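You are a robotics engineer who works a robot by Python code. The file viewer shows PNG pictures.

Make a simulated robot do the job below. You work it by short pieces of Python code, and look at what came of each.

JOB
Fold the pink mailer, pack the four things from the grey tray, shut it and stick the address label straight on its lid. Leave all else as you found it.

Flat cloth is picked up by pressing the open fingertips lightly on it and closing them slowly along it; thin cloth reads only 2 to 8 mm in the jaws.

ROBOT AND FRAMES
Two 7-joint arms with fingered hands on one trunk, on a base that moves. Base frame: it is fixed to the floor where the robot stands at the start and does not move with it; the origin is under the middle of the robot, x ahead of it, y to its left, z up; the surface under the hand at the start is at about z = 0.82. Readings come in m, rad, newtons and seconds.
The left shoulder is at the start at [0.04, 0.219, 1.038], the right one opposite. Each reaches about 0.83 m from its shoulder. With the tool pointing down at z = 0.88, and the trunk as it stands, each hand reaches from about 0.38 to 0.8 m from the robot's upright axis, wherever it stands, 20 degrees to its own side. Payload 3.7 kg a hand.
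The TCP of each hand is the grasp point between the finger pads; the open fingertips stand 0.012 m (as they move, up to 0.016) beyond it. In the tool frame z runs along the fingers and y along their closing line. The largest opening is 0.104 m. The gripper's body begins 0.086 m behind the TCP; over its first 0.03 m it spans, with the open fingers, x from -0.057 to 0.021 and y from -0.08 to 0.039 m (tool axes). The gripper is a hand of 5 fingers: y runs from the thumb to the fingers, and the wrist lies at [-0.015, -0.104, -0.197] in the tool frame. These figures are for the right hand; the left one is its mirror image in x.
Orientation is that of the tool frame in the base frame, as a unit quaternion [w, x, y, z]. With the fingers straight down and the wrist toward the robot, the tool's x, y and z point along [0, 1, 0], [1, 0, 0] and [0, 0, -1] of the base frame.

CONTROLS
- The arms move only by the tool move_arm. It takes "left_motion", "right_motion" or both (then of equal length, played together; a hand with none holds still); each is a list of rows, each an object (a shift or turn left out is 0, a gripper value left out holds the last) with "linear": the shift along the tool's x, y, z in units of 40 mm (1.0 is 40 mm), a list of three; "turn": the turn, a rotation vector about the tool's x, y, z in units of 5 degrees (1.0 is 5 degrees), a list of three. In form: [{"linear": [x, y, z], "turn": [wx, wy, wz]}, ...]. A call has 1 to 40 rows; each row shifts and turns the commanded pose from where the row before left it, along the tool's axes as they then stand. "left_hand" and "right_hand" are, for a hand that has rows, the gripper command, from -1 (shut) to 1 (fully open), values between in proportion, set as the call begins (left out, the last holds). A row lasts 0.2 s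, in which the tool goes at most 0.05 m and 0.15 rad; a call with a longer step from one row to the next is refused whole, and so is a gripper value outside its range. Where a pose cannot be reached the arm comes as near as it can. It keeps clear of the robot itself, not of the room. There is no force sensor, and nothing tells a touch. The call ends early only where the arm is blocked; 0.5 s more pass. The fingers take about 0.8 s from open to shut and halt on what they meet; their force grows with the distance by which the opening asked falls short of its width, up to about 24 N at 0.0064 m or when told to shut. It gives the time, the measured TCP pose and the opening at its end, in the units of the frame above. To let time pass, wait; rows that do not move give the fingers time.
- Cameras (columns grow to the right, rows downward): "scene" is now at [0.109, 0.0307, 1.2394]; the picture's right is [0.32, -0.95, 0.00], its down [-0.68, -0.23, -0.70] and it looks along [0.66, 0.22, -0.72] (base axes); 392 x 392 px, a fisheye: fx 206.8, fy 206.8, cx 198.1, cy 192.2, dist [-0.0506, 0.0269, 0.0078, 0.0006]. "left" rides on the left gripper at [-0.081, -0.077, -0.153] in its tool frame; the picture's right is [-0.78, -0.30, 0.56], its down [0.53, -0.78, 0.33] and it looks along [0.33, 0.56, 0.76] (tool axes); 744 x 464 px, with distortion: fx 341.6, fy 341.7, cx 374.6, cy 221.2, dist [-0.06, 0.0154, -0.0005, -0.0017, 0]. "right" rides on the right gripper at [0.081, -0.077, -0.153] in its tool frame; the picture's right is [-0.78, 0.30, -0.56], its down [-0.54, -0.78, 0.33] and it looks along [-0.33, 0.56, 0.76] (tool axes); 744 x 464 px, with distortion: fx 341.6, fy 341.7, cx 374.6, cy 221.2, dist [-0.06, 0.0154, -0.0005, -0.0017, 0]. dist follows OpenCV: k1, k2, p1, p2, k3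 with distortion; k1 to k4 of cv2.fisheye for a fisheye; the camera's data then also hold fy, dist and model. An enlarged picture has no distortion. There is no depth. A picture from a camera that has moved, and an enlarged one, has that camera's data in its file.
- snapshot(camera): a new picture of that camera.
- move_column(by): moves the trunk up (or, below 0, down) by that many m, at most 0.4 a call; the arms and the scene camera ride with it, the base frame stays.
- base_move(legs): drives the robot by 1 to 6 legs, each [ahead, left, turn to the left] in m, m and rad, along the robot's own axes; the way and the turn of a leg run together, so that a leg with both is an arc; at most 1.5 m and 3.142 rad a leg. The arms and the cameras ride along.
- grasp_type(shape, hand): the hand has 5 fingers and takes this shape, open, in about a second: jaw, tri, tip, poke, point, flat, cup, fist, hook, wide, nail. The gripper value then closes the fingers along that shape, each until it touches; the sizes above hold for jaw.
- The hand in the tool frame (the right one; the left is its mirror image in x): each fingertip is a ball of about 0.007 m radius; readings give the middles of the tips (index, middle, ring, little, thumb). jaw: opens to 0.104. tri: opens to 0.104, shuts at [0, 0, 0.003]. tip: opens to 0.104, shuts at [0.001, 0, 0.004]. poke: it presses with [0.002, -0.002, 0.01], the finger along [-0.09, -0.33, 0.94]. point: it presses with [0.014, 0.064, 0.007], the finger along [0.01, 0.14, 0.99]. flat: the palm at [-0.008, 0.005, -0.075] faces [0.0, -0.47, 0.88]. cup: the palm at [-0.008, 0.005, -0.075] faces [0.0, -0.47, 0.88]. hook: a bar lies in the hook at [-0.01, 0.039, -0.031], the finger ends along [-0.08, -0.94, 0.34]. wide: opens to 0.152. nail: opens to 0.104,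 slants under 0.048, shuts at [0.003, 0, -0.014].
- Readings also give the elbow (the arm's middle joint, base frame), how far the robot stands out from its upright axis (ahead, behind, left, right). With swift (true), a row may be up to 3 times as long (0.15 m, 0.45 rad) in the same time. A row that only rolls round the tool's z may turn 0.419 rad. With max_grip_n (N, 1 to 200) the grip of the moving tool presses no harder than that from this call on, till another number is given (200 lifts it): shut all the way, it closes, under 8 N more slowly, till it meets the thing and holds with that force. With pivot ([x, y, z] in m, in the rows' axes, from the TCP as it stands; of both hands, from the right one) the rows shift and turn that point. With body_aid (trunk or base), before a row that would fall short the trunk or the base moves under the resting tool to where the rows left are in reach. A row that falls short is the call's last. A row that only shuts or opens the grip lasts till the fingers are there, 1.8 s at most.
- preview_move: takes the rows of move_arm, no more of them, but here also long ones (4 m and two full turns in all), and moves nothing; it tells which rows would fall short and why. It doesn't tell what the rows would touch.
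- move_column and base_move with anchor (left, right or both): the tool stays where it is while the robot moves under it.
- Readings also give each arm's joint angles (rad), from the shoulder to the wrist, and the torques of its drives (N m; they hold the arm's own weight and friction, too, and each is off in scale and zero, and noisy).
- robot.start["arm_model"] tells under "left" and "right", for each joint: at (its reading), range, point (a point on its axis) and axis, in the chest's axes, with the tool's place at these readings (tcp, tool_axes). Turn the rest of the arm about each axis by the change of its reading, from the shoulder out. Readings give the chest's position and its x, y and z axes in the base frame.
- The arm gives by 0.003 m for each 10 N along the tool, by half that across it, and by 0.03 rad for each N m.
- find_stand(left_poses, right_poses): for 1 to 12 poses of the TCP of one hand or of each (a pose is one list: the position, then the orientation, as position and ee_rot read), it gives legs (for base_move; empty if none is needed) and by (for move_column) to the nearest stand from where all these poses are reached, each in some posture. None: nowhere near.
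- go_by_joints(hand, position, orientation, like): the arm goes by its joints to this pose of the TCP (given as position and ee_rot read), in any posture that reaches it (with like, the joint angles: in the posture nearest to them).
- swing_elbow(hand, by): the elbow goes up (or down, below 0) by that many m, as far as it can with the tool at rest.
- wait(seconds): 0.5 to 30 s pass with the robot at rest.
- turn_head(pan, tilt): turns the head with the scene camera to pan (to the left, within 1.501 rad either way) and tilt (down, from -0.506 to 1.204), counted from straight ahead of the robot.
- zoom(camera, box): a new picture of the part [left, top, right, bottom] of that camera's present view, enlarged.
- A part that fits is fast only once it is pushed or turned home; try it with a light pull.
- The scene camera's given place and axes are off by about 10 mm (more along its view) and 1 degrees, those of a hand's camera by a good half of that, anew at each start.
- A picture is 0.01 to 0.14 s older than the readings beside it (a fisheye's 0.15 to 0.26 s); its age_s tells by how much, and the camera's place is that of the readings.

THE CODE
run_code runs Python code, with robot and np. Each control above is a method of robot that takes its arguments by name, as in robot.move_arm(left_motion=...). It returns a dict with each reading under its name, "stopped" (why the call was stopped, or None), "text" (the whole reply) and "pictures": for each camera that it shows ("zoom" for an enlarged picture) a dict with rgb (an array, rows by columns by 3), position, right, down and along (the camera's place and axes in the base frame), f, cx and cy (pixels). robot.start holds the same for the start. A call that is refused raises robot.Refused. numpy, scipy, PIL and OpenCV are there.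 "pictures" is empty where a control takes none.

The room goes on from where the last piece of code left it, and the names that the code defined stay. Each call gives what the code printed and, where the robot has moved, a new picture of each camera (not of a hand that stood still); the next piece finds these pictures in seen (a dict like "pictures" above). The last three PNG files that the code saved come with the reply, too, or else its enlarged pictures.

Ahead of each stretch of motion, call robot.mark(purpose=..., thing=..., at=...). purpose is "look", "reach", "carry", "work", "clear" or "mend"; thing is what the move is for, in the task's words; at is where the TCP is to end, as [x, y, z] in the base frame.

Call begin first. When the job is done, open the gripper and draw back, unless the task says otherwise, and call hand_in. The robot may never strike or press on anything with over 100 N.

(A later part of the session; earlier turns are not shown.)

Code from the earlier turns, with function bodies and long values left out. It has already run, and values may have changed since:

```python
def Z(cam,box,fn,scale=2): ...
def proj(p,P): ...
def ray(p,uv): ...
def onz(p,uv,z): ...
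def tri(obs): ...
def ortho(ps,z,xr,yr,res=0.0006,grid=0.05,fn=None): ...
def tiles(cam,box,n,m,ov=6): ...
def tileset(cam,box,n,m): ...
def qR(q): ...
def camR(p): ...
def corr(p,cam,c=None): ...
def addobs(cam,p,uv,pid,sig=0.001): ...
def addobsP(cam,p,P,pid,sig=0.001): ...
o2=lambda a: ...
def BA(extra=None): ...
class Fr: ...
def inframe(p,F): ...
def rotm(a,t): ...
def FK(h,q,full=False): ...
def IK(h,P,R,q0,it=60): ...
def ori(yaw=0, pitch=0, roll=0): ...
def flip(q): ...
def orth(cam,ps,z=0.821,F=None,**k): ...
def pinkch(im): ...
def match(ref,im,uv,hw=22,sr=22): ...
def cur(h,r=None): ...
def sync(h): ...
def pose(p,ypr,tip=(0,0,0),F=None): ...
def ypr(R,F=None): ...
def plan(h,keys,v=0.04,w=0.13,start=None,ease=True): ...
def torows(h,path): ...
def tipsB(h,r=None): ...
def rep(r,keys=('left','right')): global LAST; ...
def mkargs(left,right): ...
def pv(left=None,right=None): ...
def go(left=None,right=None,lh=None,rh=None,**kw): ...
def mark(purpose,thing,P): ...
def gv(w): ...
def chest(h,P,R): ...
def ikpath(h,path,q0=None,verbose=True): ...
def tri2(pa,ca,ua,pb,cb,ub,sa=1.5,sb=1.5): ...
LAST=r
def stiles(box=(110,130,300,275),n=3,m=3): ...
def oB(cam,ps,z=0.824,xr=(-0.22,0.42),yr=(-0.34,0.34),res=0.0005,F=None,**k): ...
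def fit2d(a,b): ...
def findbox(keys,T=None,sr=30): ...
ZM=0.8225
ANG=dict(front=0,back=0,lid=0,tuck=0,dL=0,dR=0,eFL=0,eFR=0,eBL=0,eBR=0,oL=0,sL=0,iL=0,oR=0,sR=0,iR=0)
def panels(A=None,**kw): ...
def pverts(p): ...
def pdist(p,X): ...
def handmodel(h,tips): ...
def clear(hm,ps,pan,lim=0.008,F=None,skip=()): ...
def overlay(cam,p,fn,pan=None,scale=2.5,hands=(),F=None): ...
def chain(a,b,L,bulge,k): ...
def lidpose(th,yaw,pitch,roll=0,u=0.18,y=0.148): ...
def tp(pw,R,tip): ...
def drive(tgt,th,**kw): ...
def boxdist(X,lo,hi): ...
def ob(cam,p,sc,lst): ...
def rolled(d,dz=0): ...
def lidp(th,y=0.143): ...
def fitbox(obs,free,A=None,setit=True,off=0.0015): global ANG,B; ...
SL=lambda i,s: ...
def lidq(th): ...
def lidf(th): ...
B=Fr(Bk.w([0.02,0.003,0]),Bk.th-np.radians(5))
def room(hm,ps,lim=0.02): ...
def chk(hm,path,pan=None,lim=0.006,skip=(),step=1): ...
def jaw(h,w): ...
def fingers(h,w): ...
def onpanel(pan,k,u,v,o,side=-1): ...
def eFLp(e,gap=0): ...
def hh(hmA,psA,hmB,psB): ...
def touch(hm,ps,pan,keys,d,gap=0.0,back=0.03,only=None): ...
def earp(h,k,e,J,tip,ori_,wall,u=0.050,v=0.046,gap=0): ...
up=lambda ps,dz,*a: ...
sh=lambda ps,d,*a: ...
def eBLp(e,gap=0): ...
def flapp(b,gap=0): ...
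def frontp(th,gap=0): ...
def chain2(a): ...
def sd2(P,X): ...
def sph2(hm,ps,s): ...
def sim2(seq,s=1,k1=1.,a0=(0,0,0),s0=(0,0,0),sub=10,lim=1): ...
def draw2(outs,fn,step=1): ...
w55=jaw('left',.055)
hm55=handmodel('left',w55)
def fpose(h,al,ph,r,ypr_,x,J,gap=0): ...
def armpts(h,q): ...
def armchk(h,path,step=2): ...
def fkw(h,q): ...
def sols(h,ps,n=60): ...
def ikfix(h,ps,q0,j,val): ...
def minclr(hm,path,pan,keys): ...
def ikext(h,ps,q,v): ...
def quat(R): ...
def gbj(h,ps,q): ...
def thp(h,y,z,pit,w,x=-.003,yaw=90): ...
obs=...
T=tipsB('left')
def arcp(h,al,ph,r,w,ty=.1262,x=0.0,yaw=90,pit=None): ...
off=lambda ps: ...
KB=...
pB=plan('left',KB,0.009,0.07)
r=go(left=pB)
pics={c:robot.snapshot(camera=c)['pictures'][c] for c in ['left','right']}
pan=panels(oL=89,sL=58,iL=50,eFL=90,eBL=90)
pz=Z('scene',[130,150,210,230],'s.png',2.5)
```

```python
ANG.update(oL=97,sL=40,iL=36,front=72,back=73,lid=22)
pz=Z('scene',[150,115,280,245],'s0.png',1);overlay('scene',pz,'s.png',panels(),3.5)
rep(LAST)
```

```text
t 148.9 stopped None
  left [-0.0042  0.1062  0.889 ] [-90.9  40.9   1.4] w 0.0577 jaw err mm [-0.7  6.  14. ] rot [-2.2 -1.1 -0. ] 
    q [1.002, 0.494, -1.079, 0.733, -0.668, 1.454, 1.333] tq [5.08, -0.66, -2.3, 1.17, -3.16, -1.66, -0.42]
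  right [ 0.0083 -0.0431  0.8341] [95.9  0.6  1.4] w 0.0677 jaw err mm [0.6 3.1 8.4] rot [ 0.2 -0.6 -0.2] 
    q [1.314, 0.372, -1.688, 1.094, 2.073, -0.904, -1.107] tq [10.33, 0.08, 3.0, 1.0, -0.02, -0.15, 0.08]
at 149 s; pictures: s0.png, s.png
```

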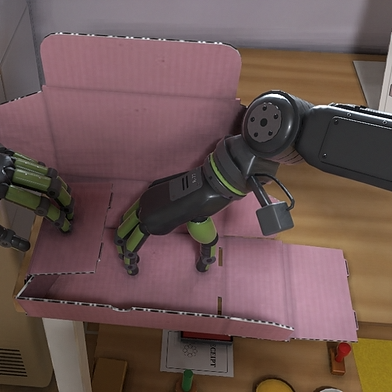

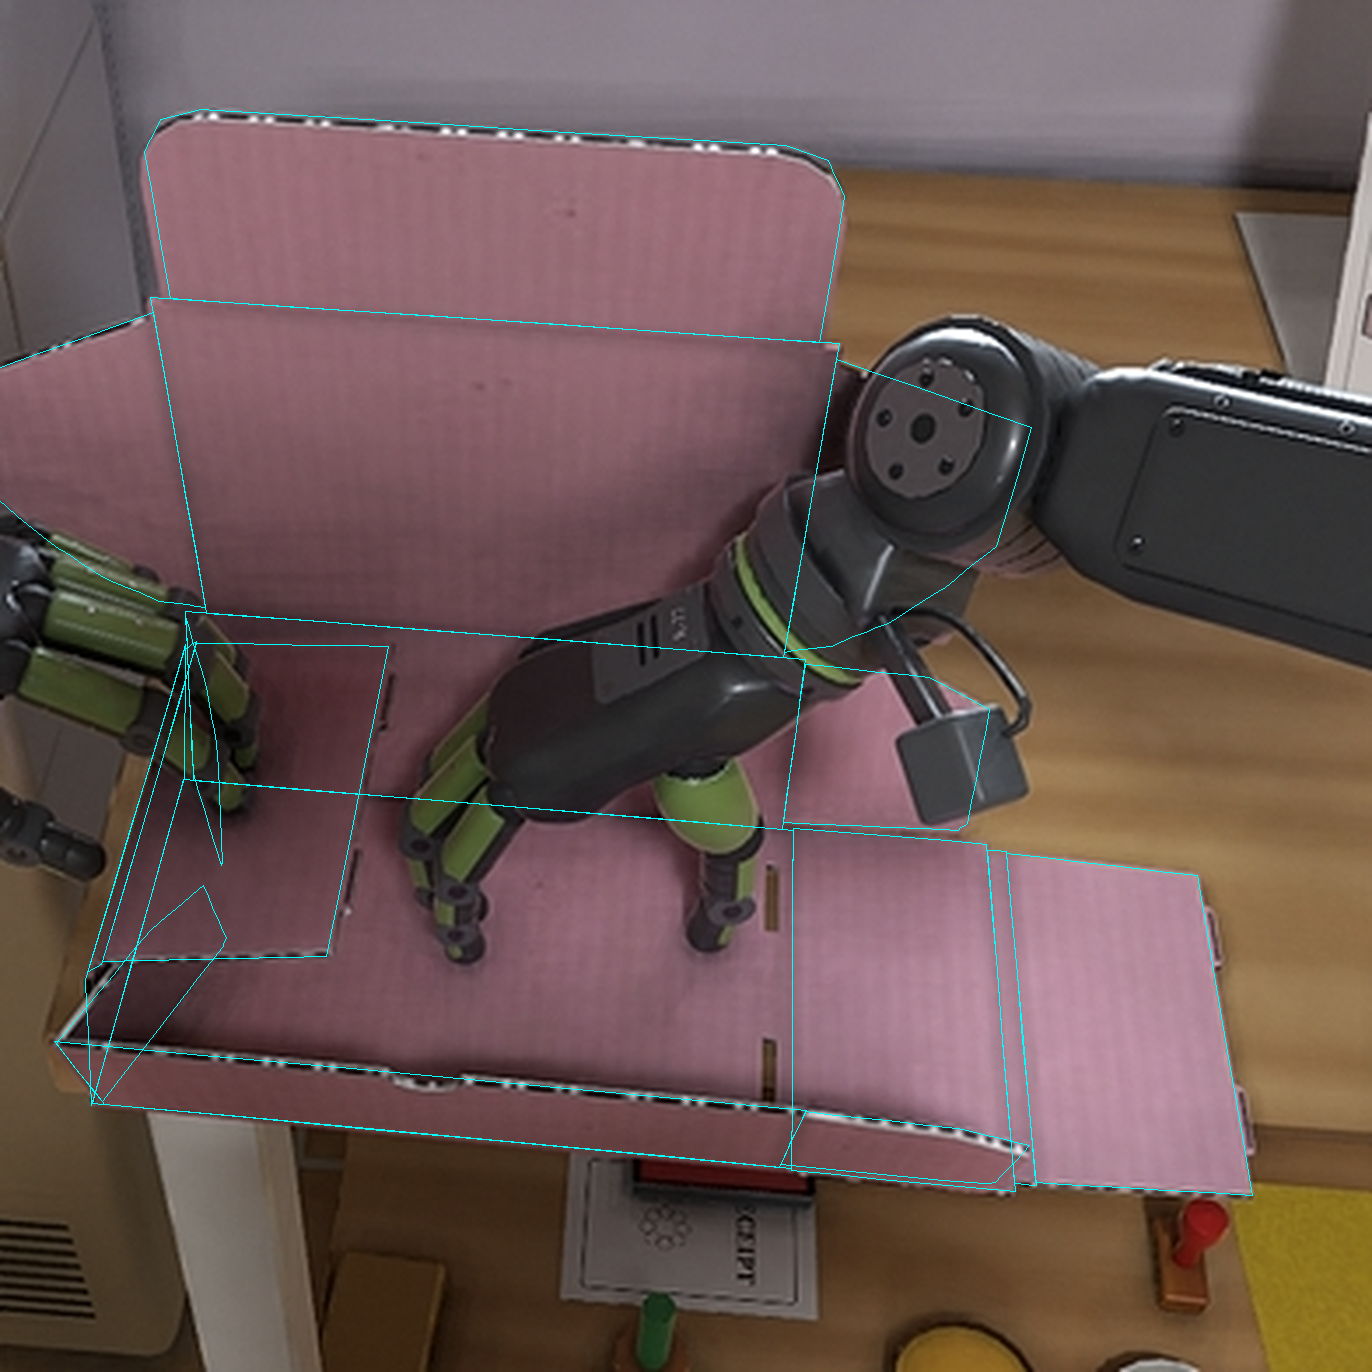

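```python
R5=jaw('right',.05);hmR5=handmodel('right',R5)
def eFRp(e,gap=0): return earp('right','eFR',e,R5,4,(np.interp(e,[0,90,160],[70,70,80]),np.interp(e,[0,90,160],[34,30,30]),0),72,u=.050,v=.046,gap=gap)
E=[eFRp(-2,.008)]+[eFRp(e) for e in (20,45,70,95,120,140,156)]
for (ps,pan,hm),e in zip(E,(-2,20,45,70,95,120,140,156)): print(e,B.l(ps[0]),B.l(ps[0]+ps[1]@R5[4]),clear(hm,ps,pan,.012),room(hm,ps),hh(hm,ps,hm55,cur('left')))
c0=cur('right');k=[up(c0,.045),pose((-.035,-.085,.925),(85,18,0)),sh(E[0][0],(-.002,0,.04)),E[0][0]]
p1=plan('right',k,.035);p2=plan('right',[e[0] for e in E[1:]],.018,start=E[0][0]);print(len(p1),len(p2))
chk(hmR5,p1,panels(),.012);ikpath('right',p1+p2);r=robot.preview_move(**mkargs(None,p1+p2));print(r['text'][:100])
```

```text
-2 [-0.0978 -0.1385  0.8817] [-0.1065 -0.1624  0.8603] index/front:-3 index/eFR:-0 thumbM/eFR:8 thumb/eFR:9 middle/eFR:11 middle/front:11  middleM/index:187
20 [-0.0708 -0.1387  0.89  ] [-0.0795 -0.1629  0.8691] thumb/eFR:0 thumbM/eFR:5  middleM/index:180
45 [-0.0514 -0.1298  0.8958] [-0.0603 -0.1544  0.8753] thumb/eFR:0 thumbM/eFR:10  index/index:167
70 [-0.0372 -0.1132  0.8998] [-0.0463 -0.1381  0.8799] thumb/eFR:0  index/index:148
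95 [-0.0313 -0.0918  0.9014] [-0.0401 -0.1171  0.8819] thumb/eFR:0  index/index:126
120 [-0.0357 -0.0695  0.9005] [-0.043  -0.0954  0.8809] thumb/eFR:-0 thumbM/eFR:10  index/index:105
140 [-0.0455 -0.054   0.8977] [-0.0515 -0.0802  0.8782] thumb/eFR:0 thumbM/eFR:7  middleM/index:90
156 [-0.0566 -0.0444  0.8945] [-0.0615 -0.0708  0.8749] thumb/eFR:0 thumbM/eFR:4  middleM/index:82
10 10
  row 0 wrist/dR:-4 wrist/lid:4 wrist/tuck:8 middle/floor:9 index/floor:10 thumb/floor:10
  row 1 wrist/lid:4 wrist/dR:5 wrist/tuck:5
  row 6 thumb/eFR:11
  row 7 thumb/eFR:12
  row 8 thumb/eFR:6
  row 9 index/front:-3 index/eFR:-0 thumbM/eFR:10 thumb/eFR:11 middle/eFR:11 middle/front:11
right 0.77(j2) 0.78(j2) 0.87(j2) 0.96(j6) 0.88(j4) 0.72(j4) 0.57(j4) 0.48(j4) 0.51(j4) 0.57(j4) 0.59(j4) 0.63(j4) 0.67(j4) 0.71(j4) 0.73(j4) 0.75(j4) 0.78(j4) 0.80(j4) 0.80(j4) 0.79(j4)
every row is in reach
right fingertips at the last pose, as now bent (base frame): [[0.174, 0.522, 0
at 149 s; pictures: scene
```

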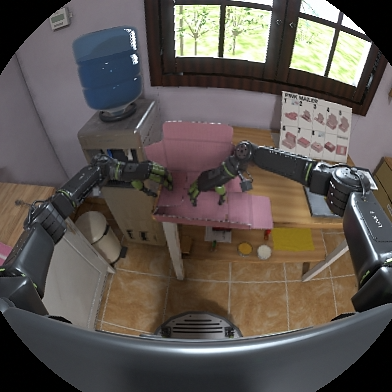

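```python
def eFRp(e,gap=0): return earp('right','eFR',e,R5,4,(np.interp(e,[0,90,160],[72,70,80]),np.interp(e,[0,40,90,160],[44,38,30,30]),0),72,u=.050,v=np.interp(e,[0,40],[.051,.046]),gap=gap)
es=(0,20,45,70,95,120,140,156);E=[eFRp(e) for e in es];s0=sh(E[0][0],(-.010,0,0))
for (ps,pan,hm),e in zip(E,es): print(e,B.l(ps[0]),B.l(ps[0]+ps[1]@R5[4]),clear(hm,ps,pan,.012),room(hm,ps))
k=[sh(c0,(-.008,0,.045)),pose((-.04,-.085,.927),(85,22,0)),sh(s0,(-.003,0,.035)),s0]
p1=plan('right',k,.035);p2=plan('right',[e[0] for e in E],.018,start=s0)
chk(hmR5,p1,panels(),.008)
mark('reach','front right ear of the pink mailer',s0[0]);r=go(right=p1,rh=gv(.05))
overlay('right',r['pictures']['right'],'r.png',panels(),2)
```

```text
0 [-0.0913 -0.1427  0.8938] [-0.0978 -0.163   0.8684] thumb/eFR:0 thumbM/eFR:2 
20 [-0.0732 -0.1415  0.8957] [-0.0803 -0.1629  0.8714] thumb/eFR:0 thumbM/eFR:7 
45 [-0.0524 -0.1315  0.8981] [-0.0603 -0.1544  0.8753] thumb/eFR:-0 thumbM/eFR:11 
70 [-0.0377 -0.1139  0.9009] [-0.0463 -0.1381  0.8799] thumb/eFR:0 
95 [-0.0313 -0.0918  0.9014] [-0.0401 -0.1171  0.8819] thumb/eFR:0 
120 [-0.0357 -0.0695  0.9005] [-0.043  -0.0954  0.8809] thumb/eFR:-0 thumbM/eFR:10 
140 [-0.0455 -0.054   0.8977] [-0.0515 -0.0802  0.8782] thumb/eFR:0 thumbM/eFR:7 
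156 [-0.0566 -0.0444  0.8945] [-0.0615 -0.0708  0.8749] thumb/eFR:0 thumbM/eFR:4 
  row 0 wrist/dR:-2 wrist/lid:6 middle/table:12
t 152.2 stopped None
  right [-0.1021 -0.1427  0.8933] [72.5 43.9 -0.7] w 0.0495 jaw err mm [-0.8  0.1 -0.5] rot [-0.2 -0.4  0.1] 
    q [0.342, 1.047, -0.843, 1.894, 2.609, -0.447, -1.756] tq [8.25, 6.43, 6.21, 4.3, 0.64, -0.03, 0.14]
Traceback (most recent call last):
  File "code109", line 8, in <module>
    overlay('right',r['pictures']['right'],'r.png',panels(),2)
                    ~~~~~~~~~~~~~^^^^^^^^^
KeyError: 'right'
at 152 s; pictures: scene, right, left
```

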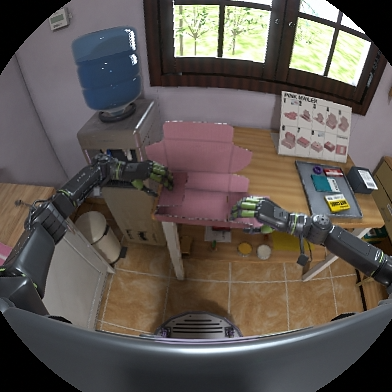

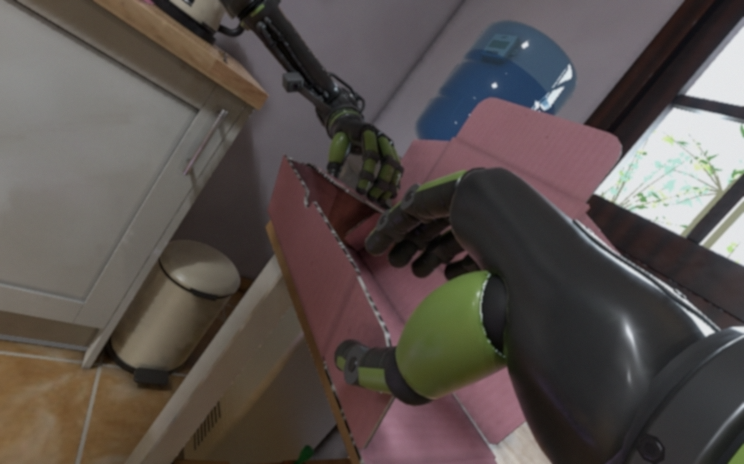

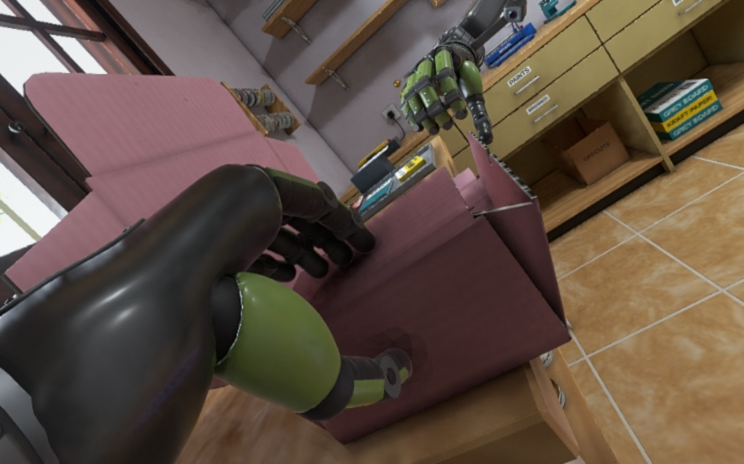

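```python
def snap(cs=('left','right')): return {c:robot.snapshot(camera=c)['pictures'][c] for c in cs}
r=robot.preview_move(**mkargs(None,p2));print(r['text'][:60]);assert 'every row' in r['text']
mark('work','front right ear of the pink mailer',p2[-1][0]);r=go(right=p2)
pics=snap();pan=panels(eFR=156);overlay('right',pics['right'],'r.png',pan,2)
pz=Z('scene',[150,140,280,245],'s0.png',1);overlay('scene',pz,'s.png',pan,3)
```

```text
every row is in reach
right fingertips at the last pose, as 
t 154.7 stopped None
  right [-0.0583 -0.0417  0.8938] [79.7 29.7 -0.2] w 0.0497 jaw err mm [-1.7  2.7 -0.7] rot [-0.3 -0.1  0.2] 
    q [1.033, 0.794, -1.429, 1.74, 2.056, -0.386, -0.998] tq [12.13, 1.14, 7.74, 3.17, 0.7, 0.6, 0.13]
at 155 s; pictures: scene, right, r.png, s0.png, s.png
```

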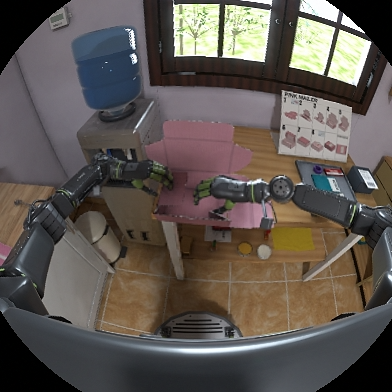

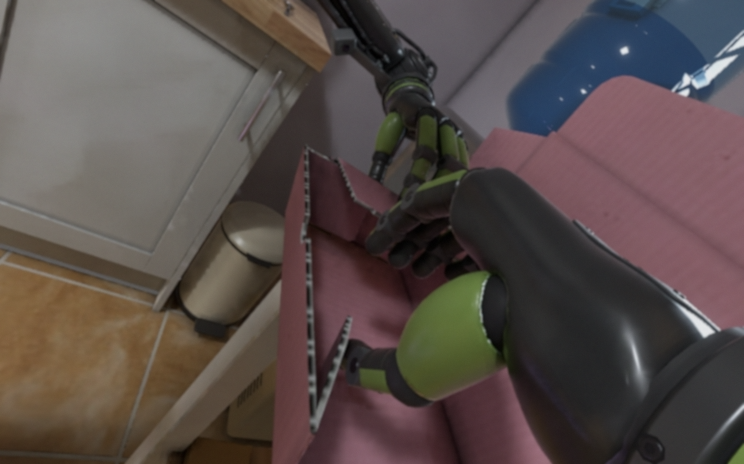

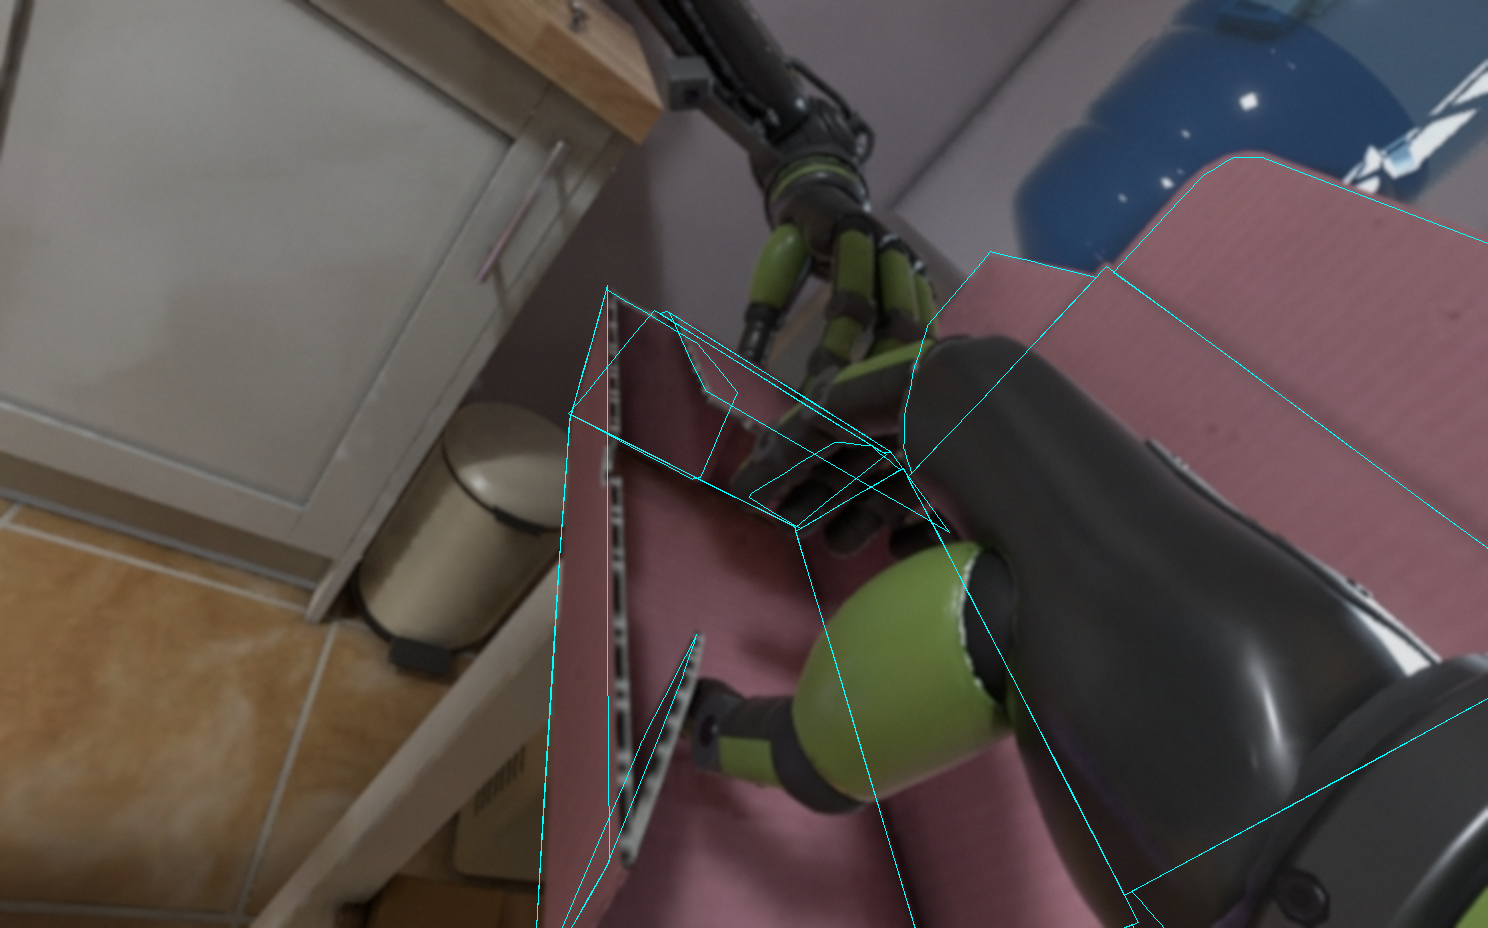

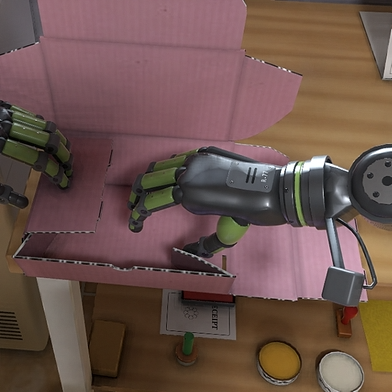

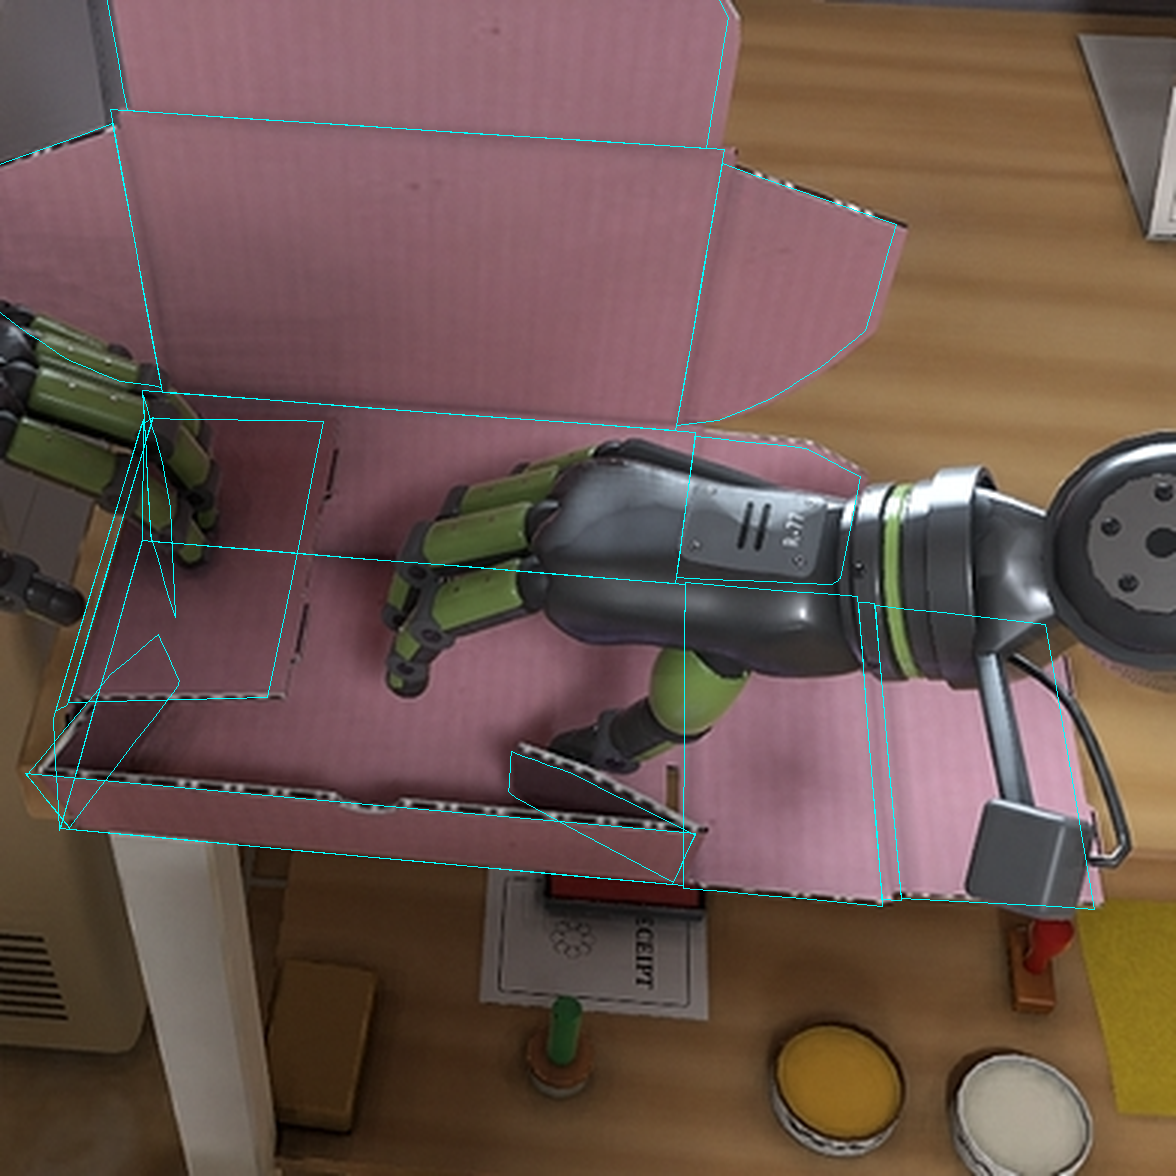

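```python
r=go(right=plan('right',[sh(eFRp(167)[0],(.0015,-.002,0))],.008))
pics=snap();pan=panels(eFR=167);overlay('right',pics['right'],'r.png',pan,2)
```

```text
t 155.4 stopped None
  right [-0.0641 -0.04    0.8915] [80.3 29.7 -0.4] w 0.0494 jaw err mm [-0.6  1.8 -0.3] rot [-0.3 -0.3  0.1] 
    q [1.03, 0.794, -1.438, 1.754, 2.042, -0.377, -0.991] tq [12.18, 1.72, 7.03, 3.5, 0.66, 0.66, 0.14]
at 155 s; pictures: scene, right, r.png
```

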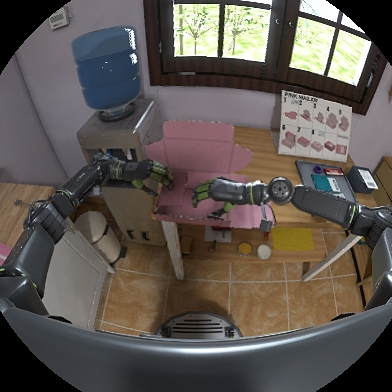

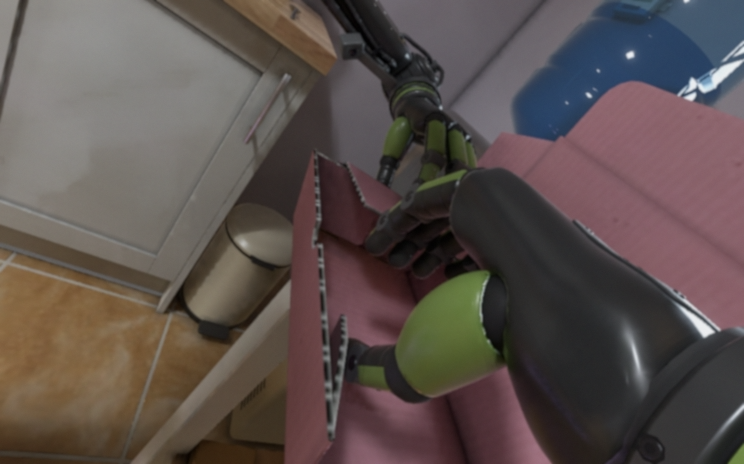

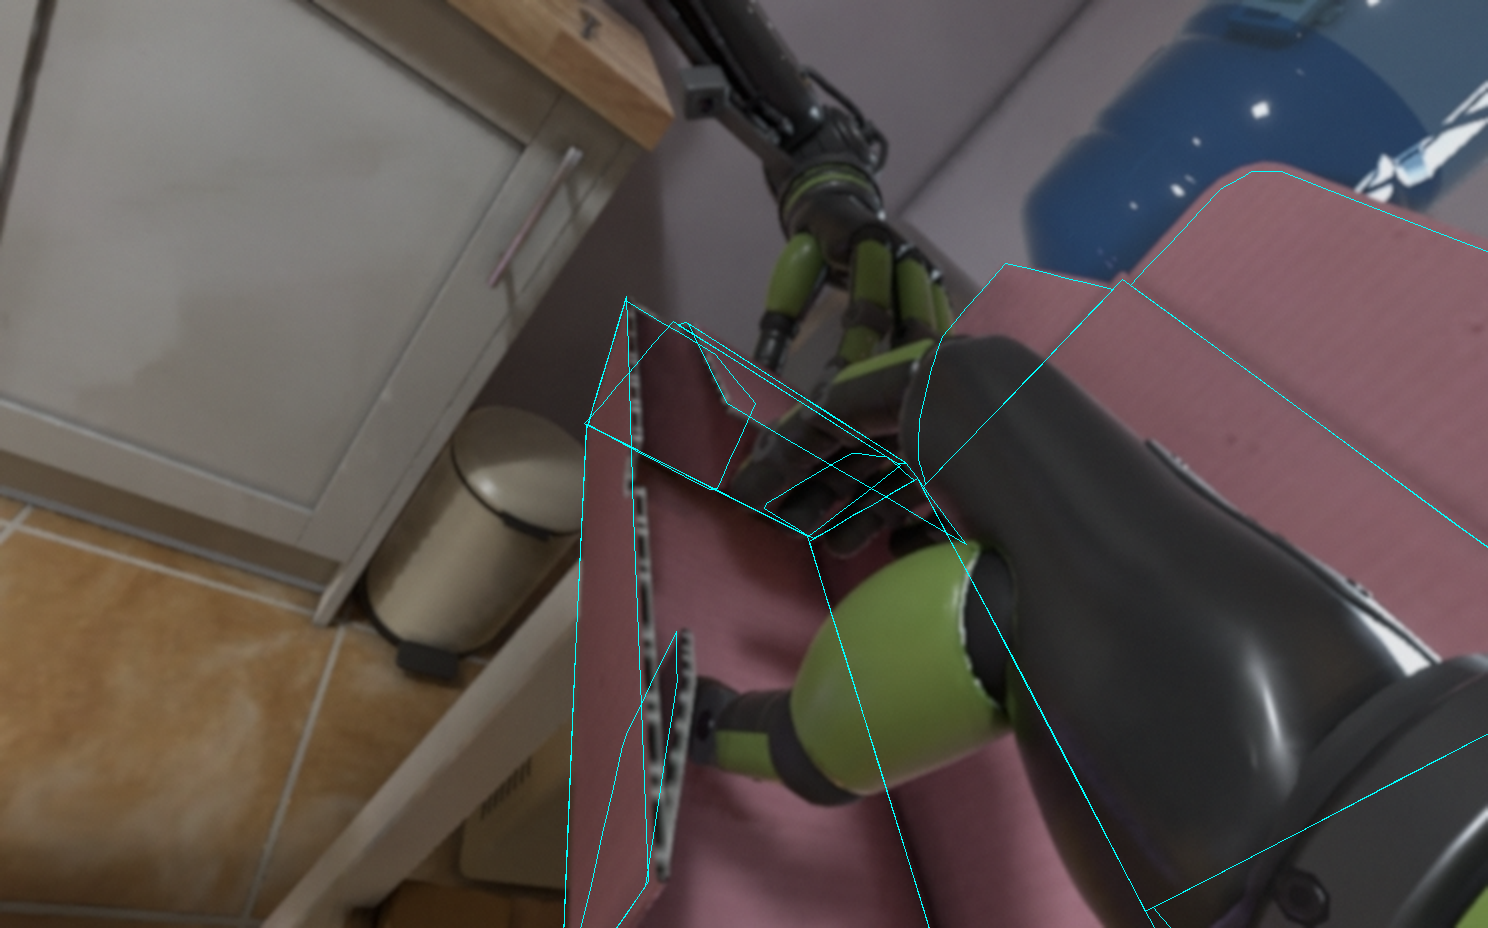

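```python
R1=jaw('right',.006);hmR1=handmodel('right',R1);ANG.update(eFR=90)
def eBRp(e,gap=0):
    pan=panels(eBR=e);c=onpanel(pan,'eBR',np.interp(e,[0,45,165],[.055,.053,.050]),np.interp(e,[0,90],[.042,.047]),.0085)
    o=(np.interp(e,[0,45,90,130,165],[97,85,65,35,8]),np.interp(e,[0,45,90,130,165],[38,36,30,28,32]),np.interp(e,[0,90,165],[0,0,8]))
    return touch(hmR1,pose(c,o,R1[0]),pan,['eBR'],pan['eBR'][3],gap,.02),pan
es=(-4,20,45,70,95,120,145,165);E=[eBRp(e) for e in es];s0=sh(E[0][0],(.011,0,0))
for (ps,pan),e in zip(E,es): print(e,B.l(ps[0]),B.l(ps[0]+ps[1]@R1[0]),clear(hmR1,ps,pan,.010),room(hmR1,ps),hh(hmR1,ps,hm55,cur('left')))
k=[up(eFRp(135)[0],.012),up(eFRp(105)[0],.034),pose((.01,-.165,.925),(85,34,0)),pose((.075,-.208,.885),(95,38,0)),sh(s0,(0,-.028,.004)),s0]
p1=plan('right',k,.035);p2=plan('right',[e[0] for e in E],.018,start=s0);print(len(p1),len(p2))
chk(hmR1,p1,panels(),.010);q=ikpath('right',p1+p2);print(q);r=robot.preview_move(**mkargs(None,p1+p2));print(r['text'][:200])
```

```text
-4 [ 0.1134 -0.1763  0.8537] [ 0.1062 -0.1667  0.8566] indexM/eBR:0 index/eBR:2  thumb/table:17 middleM/ring:240
20 [ 0.0892 -0.1795  0.8621] [ 0.0829 -0.1692  0.8648] indexM/eBR:0 index/eBR:1  middleM/ring:234
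45 [ 0.0661 -0.1718  0.8705] [ 0.061  -0.1608  0.873 ] indexM/eBR:0 index/eBR:1 ringP/dR:9 ringM/dR:9 middleM/eBR:10  indexM/ring:221
70 [ 0.0475 -0.1554  0.8775] [ 0.0447 -0.1435  0.8794] indexM/eBR:0 index/eBR:1 middleM/eBR:6 ringP/dR:7 middle/eBR:7 littleP/dR:7 ringM/dR:7  indexM/middle:200
95 [ 0.0376 -0.1322  0.8814] [ 0.0375 -0.1199  0.8828] indexM/eBR:0 index/eBR:1 middleM/eBR:2 middle/eBR:3 littleM/dR:7 littleP/dR:8 little/dR:8  indexM/middle:175
120 [ 0.0372 -0.1075  0.8804] [ 0.0408 -0.0957  0.8818] indexM/eBR:0 middleM/eBR:0 index/eBR:0 middle/eBR:1 ringM/eBR:9 ring/eBR:10  indexM/ring:153
145 [ 0.0453 -0.0873  0.8764] [ 0.0523 -0.0773  0.8783] middleM/eBR:-0 middle/eBR:0 index/eBR:1 indexM/eBR:2 ringM/eBR:7 ring/eBR:7  indexM/ring:138
165 [ 0.0565 -0.0753  0.8717] [ 0.0657 -0.0674  0.8742] middleM/eBR:-0 middle/eBR:0 index/eBR:2 indexM/eBR:4 ringM/eBR:5 ring/eBR:5 middleM/back:8  cam/indexM:133
11 15
  row 8 index/eBR:9
right 0.78(j4) 0.73(j4) 0.76(j4) 0.89(j5) 0.87(j5) 0.67(j6) 0.47(j6) X0.31(j6) X0.00(j4) X0.31(j6) X0.00(j4) X0.33(j6) X0.00(j4) 0.10(j4) 0.54(j6) 0.71(j6) 0.85(j2) 0.87(j2) 0.88(j2) 0.84(j4) 0.77(j4) 0.73(j4) 0.67(j2) 0.59(j2) 0.53(j2) 0.53(j2)
[ 0.2674  0.1259 -0.4706  1.7599 -0.2361 -0.8106  0.6069]
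right hand would fall short: row 8, 9, 10 (row 8: the arm is stretched; short by 0.006 m and 0.017 rad; another posture of the arm reaches the last pose; with body_aid the robot looks for a place from
at 155 s; pictures: scene
```

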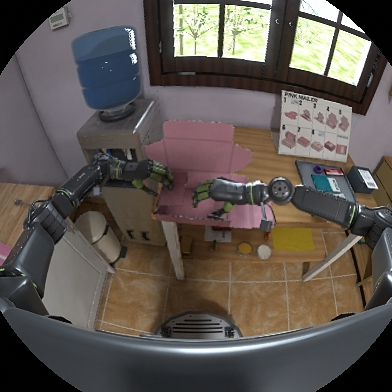

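```python
R2=jaw('right',.02);hmR2=handmodel('right',R2)
def eBRp(e,gap=0):
    pan=panels(eBR=e);c=onpanel(pan,'eBR',np.interp(e,[0,45,165],[.056,.052,.050]),np.interp(e,[0,90],[.043,.046]),.0085)
    o=(np.interp(e,[0,90,165],[8,12,6]),np.interp(e,[0,60,90,115,165],[0,4,4,12,30]),np.interp(e,[0,45,90,165],[28,25,18,10]))
    return touch(hmR2,pose(c,o,R2[0]),pan,['eBR'],pan['eBR'][3],gap,.008,('index','middle','ring','little')),pan
es=(-4,20,45,70,95,120,145,165);E=[eBRp(e) for e in es];s0=sh(E[0][0],(.005,0,0))
for (ps,pan),e in zip(E,es): print(e,B.l(ps[0]),B.l(ps[0]+ps[1]@R2[0]),clear(hmR2,ps,pan,.010),room(hmR2,ps),hh(hmR2,ps,hm55,cur('left')))
k=[up(eFRp(135)[0],.012),pose((-.03,-.085,.935),(62,24,4)),pose((.025,-.18,.925),(32,10,18)),sh(s0,(-.008,-.036,.012)),sh(s0,(0,-.022,.003)),s0]
p1=plan('right',k,.035);p2=plan('right',[e[0] for e in E],.018,start=s0);print(len(p1),len(p2))
chk(hmR2,p1,panels(),.010);q=ikpath('right',p1+p2);print(q);r=robot.preview_move(**mkargs(None,p1+p2));print(r['text'][:200])
```

```text
-4 [ 0.0826 -0.1779  0.8611] [ 0.0984 -0.1683  0.86  ] index/eBR:0 middle/eBR:4 indexM/eBR:5  index/ring:243
20 [ 0.061  -0.1768  0.8682] [ 0.0767 -0.1669  0.8673] index/eBR:0 indexM/eBR:6 middle/eBR:9 thumb/eBR:10  index/ring:235
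45 [ 0.0421 -0.1659  0.8746] [ 0.0576 -0.1558  0.874 ] index/eBR:0 thumb/eBR:6 indexM/eBR:6  index/ring:220
70 [ 0.0283 -0.149   0.88  ] [ 0.0437 -0.1386  0.8792] index/eBR:0 indexM/eBR:3 thumb/eBR:10  index/middle:200
95 [ 0.0226 -0.1274  0.8824] [ 0.038  -0.117   0.8816] index/eBR:-0 indexM/eBR:0  index/middle:178
120 [ 0.0254 -0.1051  0.8793] [ 0.0411 -0.0954  0.8806] indexM/eBR:0 index/eBR:0 thumbM/eFR:4 thumb/eFR:6 middleM/eBR:8 middle/eBR:9 thumbP/eFR:9  indexM/ring:157
145 [ 0.0374 -0.0856  0.8732] [ 0.0532 -0.0766  0.877 ] index/eBR:-0 indexM/eBR:1 middleM/eBR:2 middle/eBR:3 thumbP/eFR:7  indexM/ring:141
165 [ 0.0505 -0.0756  0.8674] [ 0.0661 -0.0672  0.873 ] middleM/eBR:-0 middle/eBR:0 index/eBR:1 indexM/eBR:4 ring/eBR:4 ringM/eBR:5 middleM/back:8  indexM/ring:134
13 10
  row 11 index/eBR:4
  row 12 index/eBR:5 middle/eBR:8 indexM/eBR:10
right 0.77(j4) 0.72(j4) 0.66(j4) 0.64(j4) 0.66(j4) 0.69(j4) 0.74(j4) 0.79(j4) 0.86(j4) 0.93(j4) 1.01(j4) 1.09(j4) 1.09(j4) 1.04(j4) 0.94(j4) 0.85(j4) 0.77(j4) 0.72(j4) 0.69(j4) 0.65(j4) 0.66(j4) 0.71(j4) 0.74(j4)
[ 0.583   0.4736 -0.9934  1.7721 -0.2348 -0.9633  1.2559]
every row is in reach
right fingertips at the last pose, as now bent (base frame): [[0.32, 0.505, 0.882], [0.328, 0.49, 0.879], [0.335, 0.476, 0.881], [0.338, 0.459, 0.889], [0.272, 0.478, 0.849]]
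at 155 s; pictures: scene
```

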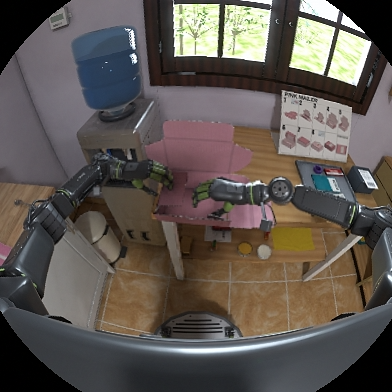

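```python
mark('reach','back right ear of the pink mailer',s0[0]);r=go(right=p1,rh=gv(.02))
pics=snap();pan=panels();overlay('right',pics['right'],'r.png',pan,2)
pz=Z('scene',[150,140,280,245],'s0.png',1);overlay('scene',pz,'s.png',pan,3)
```

```text
t 159.5 stopped None
  right [ 0.0855 -0.178   0.8628] [ 8.1  0.2 27.9] w 0.0198 jaw err mm [-2.1 -0.   1.7] rot [-0.1 -0.3  0.1] 
    q [1.452, 0.787, -1.943, 1.447, 1.328, -0.328, 0.984] tq [15.63, 1.17, 7.17, 0.56, 0.16, 1.0, 0.06]
at 159 s; pictures: scene, right, r.png, s0.png, s.png
```

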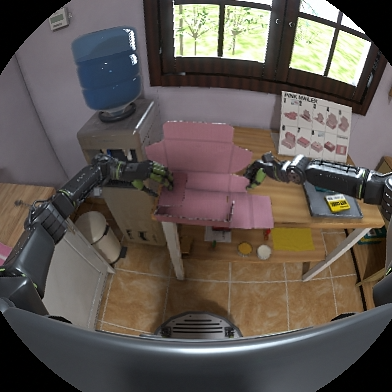

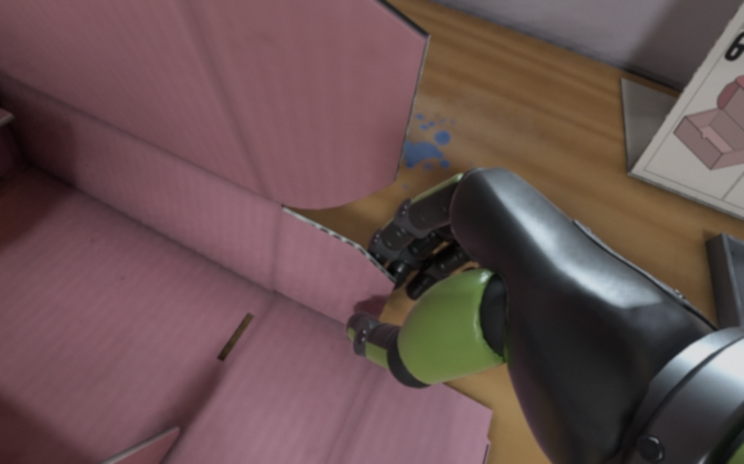

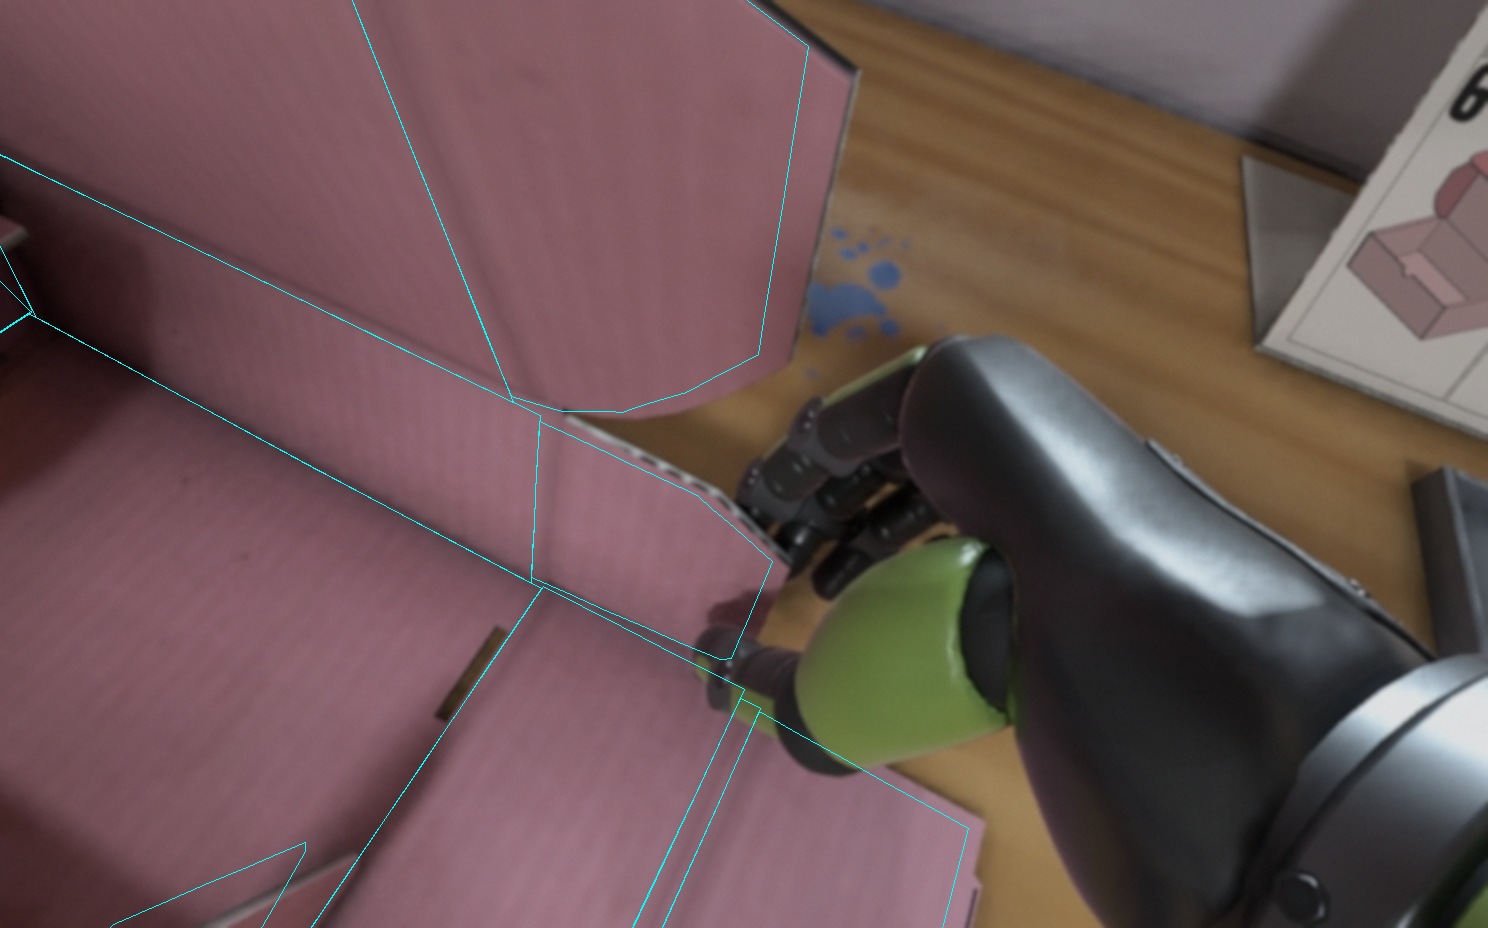

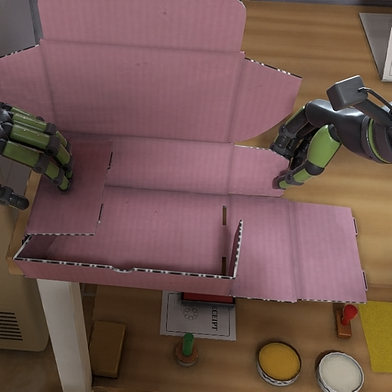

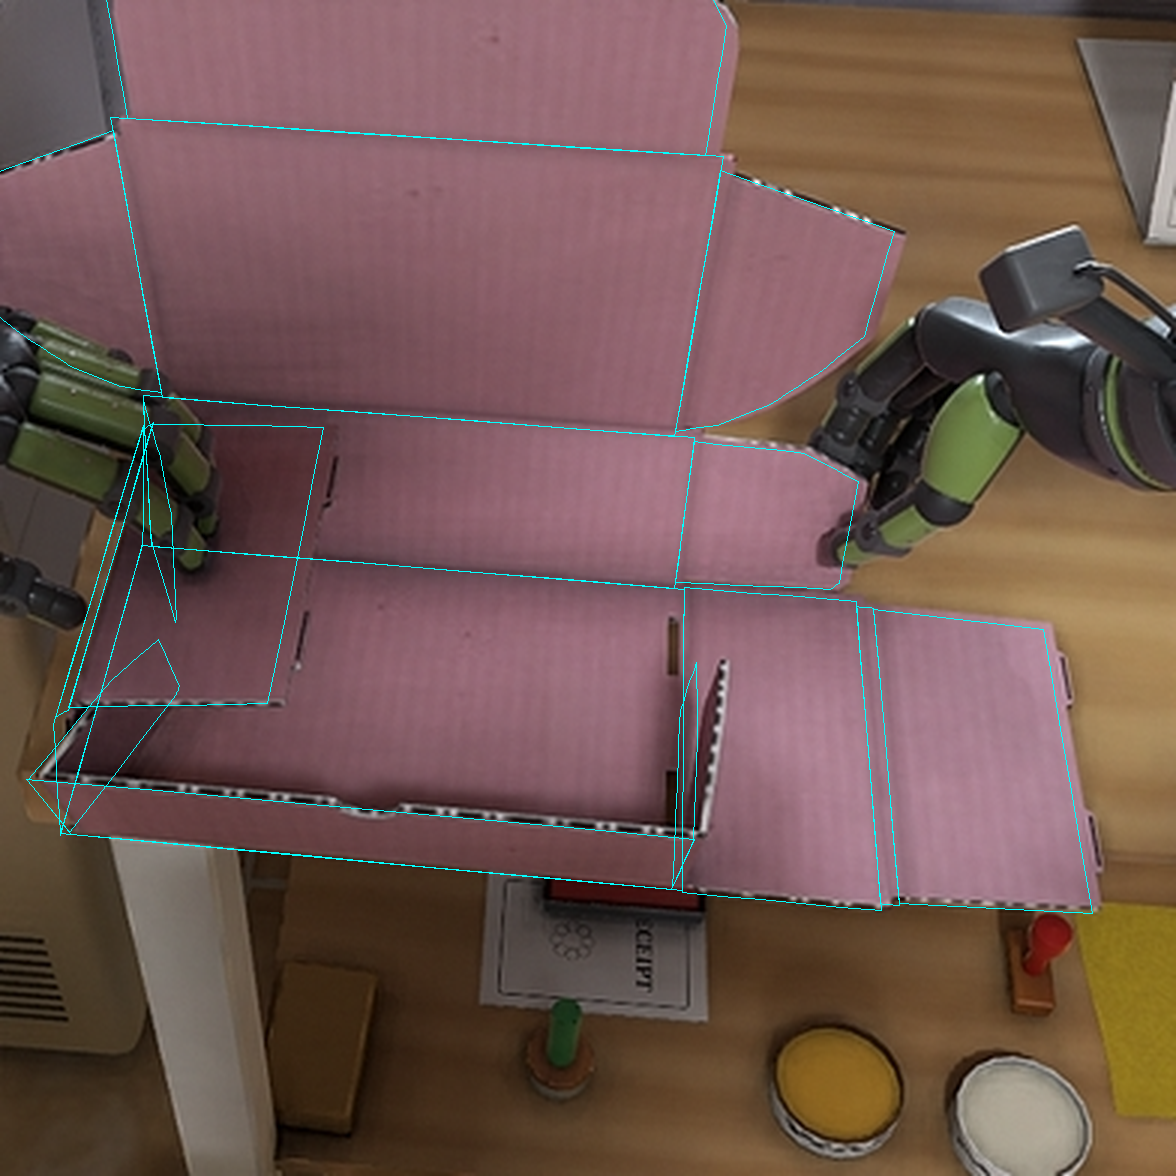

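```python
obs=ob('scene',pz,3,[((1052,623),'iR',(.070,.068)),((1103,908),'iR',(.070,-.068)),((673,618),'floor',(.054,-.109)),((673,675),'floor',(.024,-.109)),((673,771),'floor',(-.024,-.109)),((42,774),'front',(.072,.113,0)),((703,830),'front',(.072,-.113,0)),((724,660),'eFR',(.069,.055,0)),((283,704),'iL',(.070,-.068,0)),((906,233),'dR',(.063,.115,0)),((735,158),'lid',(.143,-.105,0)),((866,483),'eBR',(.069,.055,0))])
obs+=ob('right',pics['right'],2,[((985,821),'iR',(.070,.068)),((502,629),'floor',(.054,-.109)),((441,719),'floor',(.024,-.109)),((857,70),'dR',(.063,.115,0)),((792,360),'dR',(.063,.063,0)),((567,417),'eBR',(0,.070,0)),((790,566),'eBR',(.069,.055,0)),((357,856),'eFR',(.069,.055,0))])
fitbox(obs,['x','y','th','front','back','lid','eFR','eBR','dR','iL'])
E=[eBRp(e) for e in (-3,20,45,70,95,120,145,166)];p2=plan('right',[e[0] for e in E],.018)
r=robot.preview_move(**mkargs(None,p2));assert 'every row' in r['text']
mark('work','back right ear of the pink mailer',p2[-1][0]);r=go(right=p2)
pics=snap();pan=panels(eBR=166);overlay('right',pics['right'],'r.png',pan,2)
pz=Z('scene',[150,140,280,245],'s0.png',1);overlay('scene',pz,'s.png',pan,3)
```

```text
{'x': 2.1, 'y': -4.2, 'th': 0.1, 'front': 73.6, 'back': 70.3, 'lid': 26.2, 'eFR': 79.3, 'eBR': -0.2, 'dR': 0.5, 'iL': 38.1} res [ 0.7  0.8  0.9  0.8  0.4  1.4  1.8  7.   0.1  0.5  0.1  1.5  1.1  1.2  1.4  0.9  1.   0.7  0.5 22.5]
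t 162.7 stopped None
  right [ 0.0524 -0.075   0.8672] [ 6.1 30.2  9.6] w 0.0214 jaw err mm [-1.8  0.1 -0.1] rot [-0.3 -0.3 -0.1] 
    q [1.096, 0.592, -1.681, 1.765, -0.183, -1.051, 1.836] tq [13.9, 1.51, 7.46, 2.48, -0.84, 0.05, 0.14]
at 163 s; pictures: scene, right, r.png, s0.png, s.png
```

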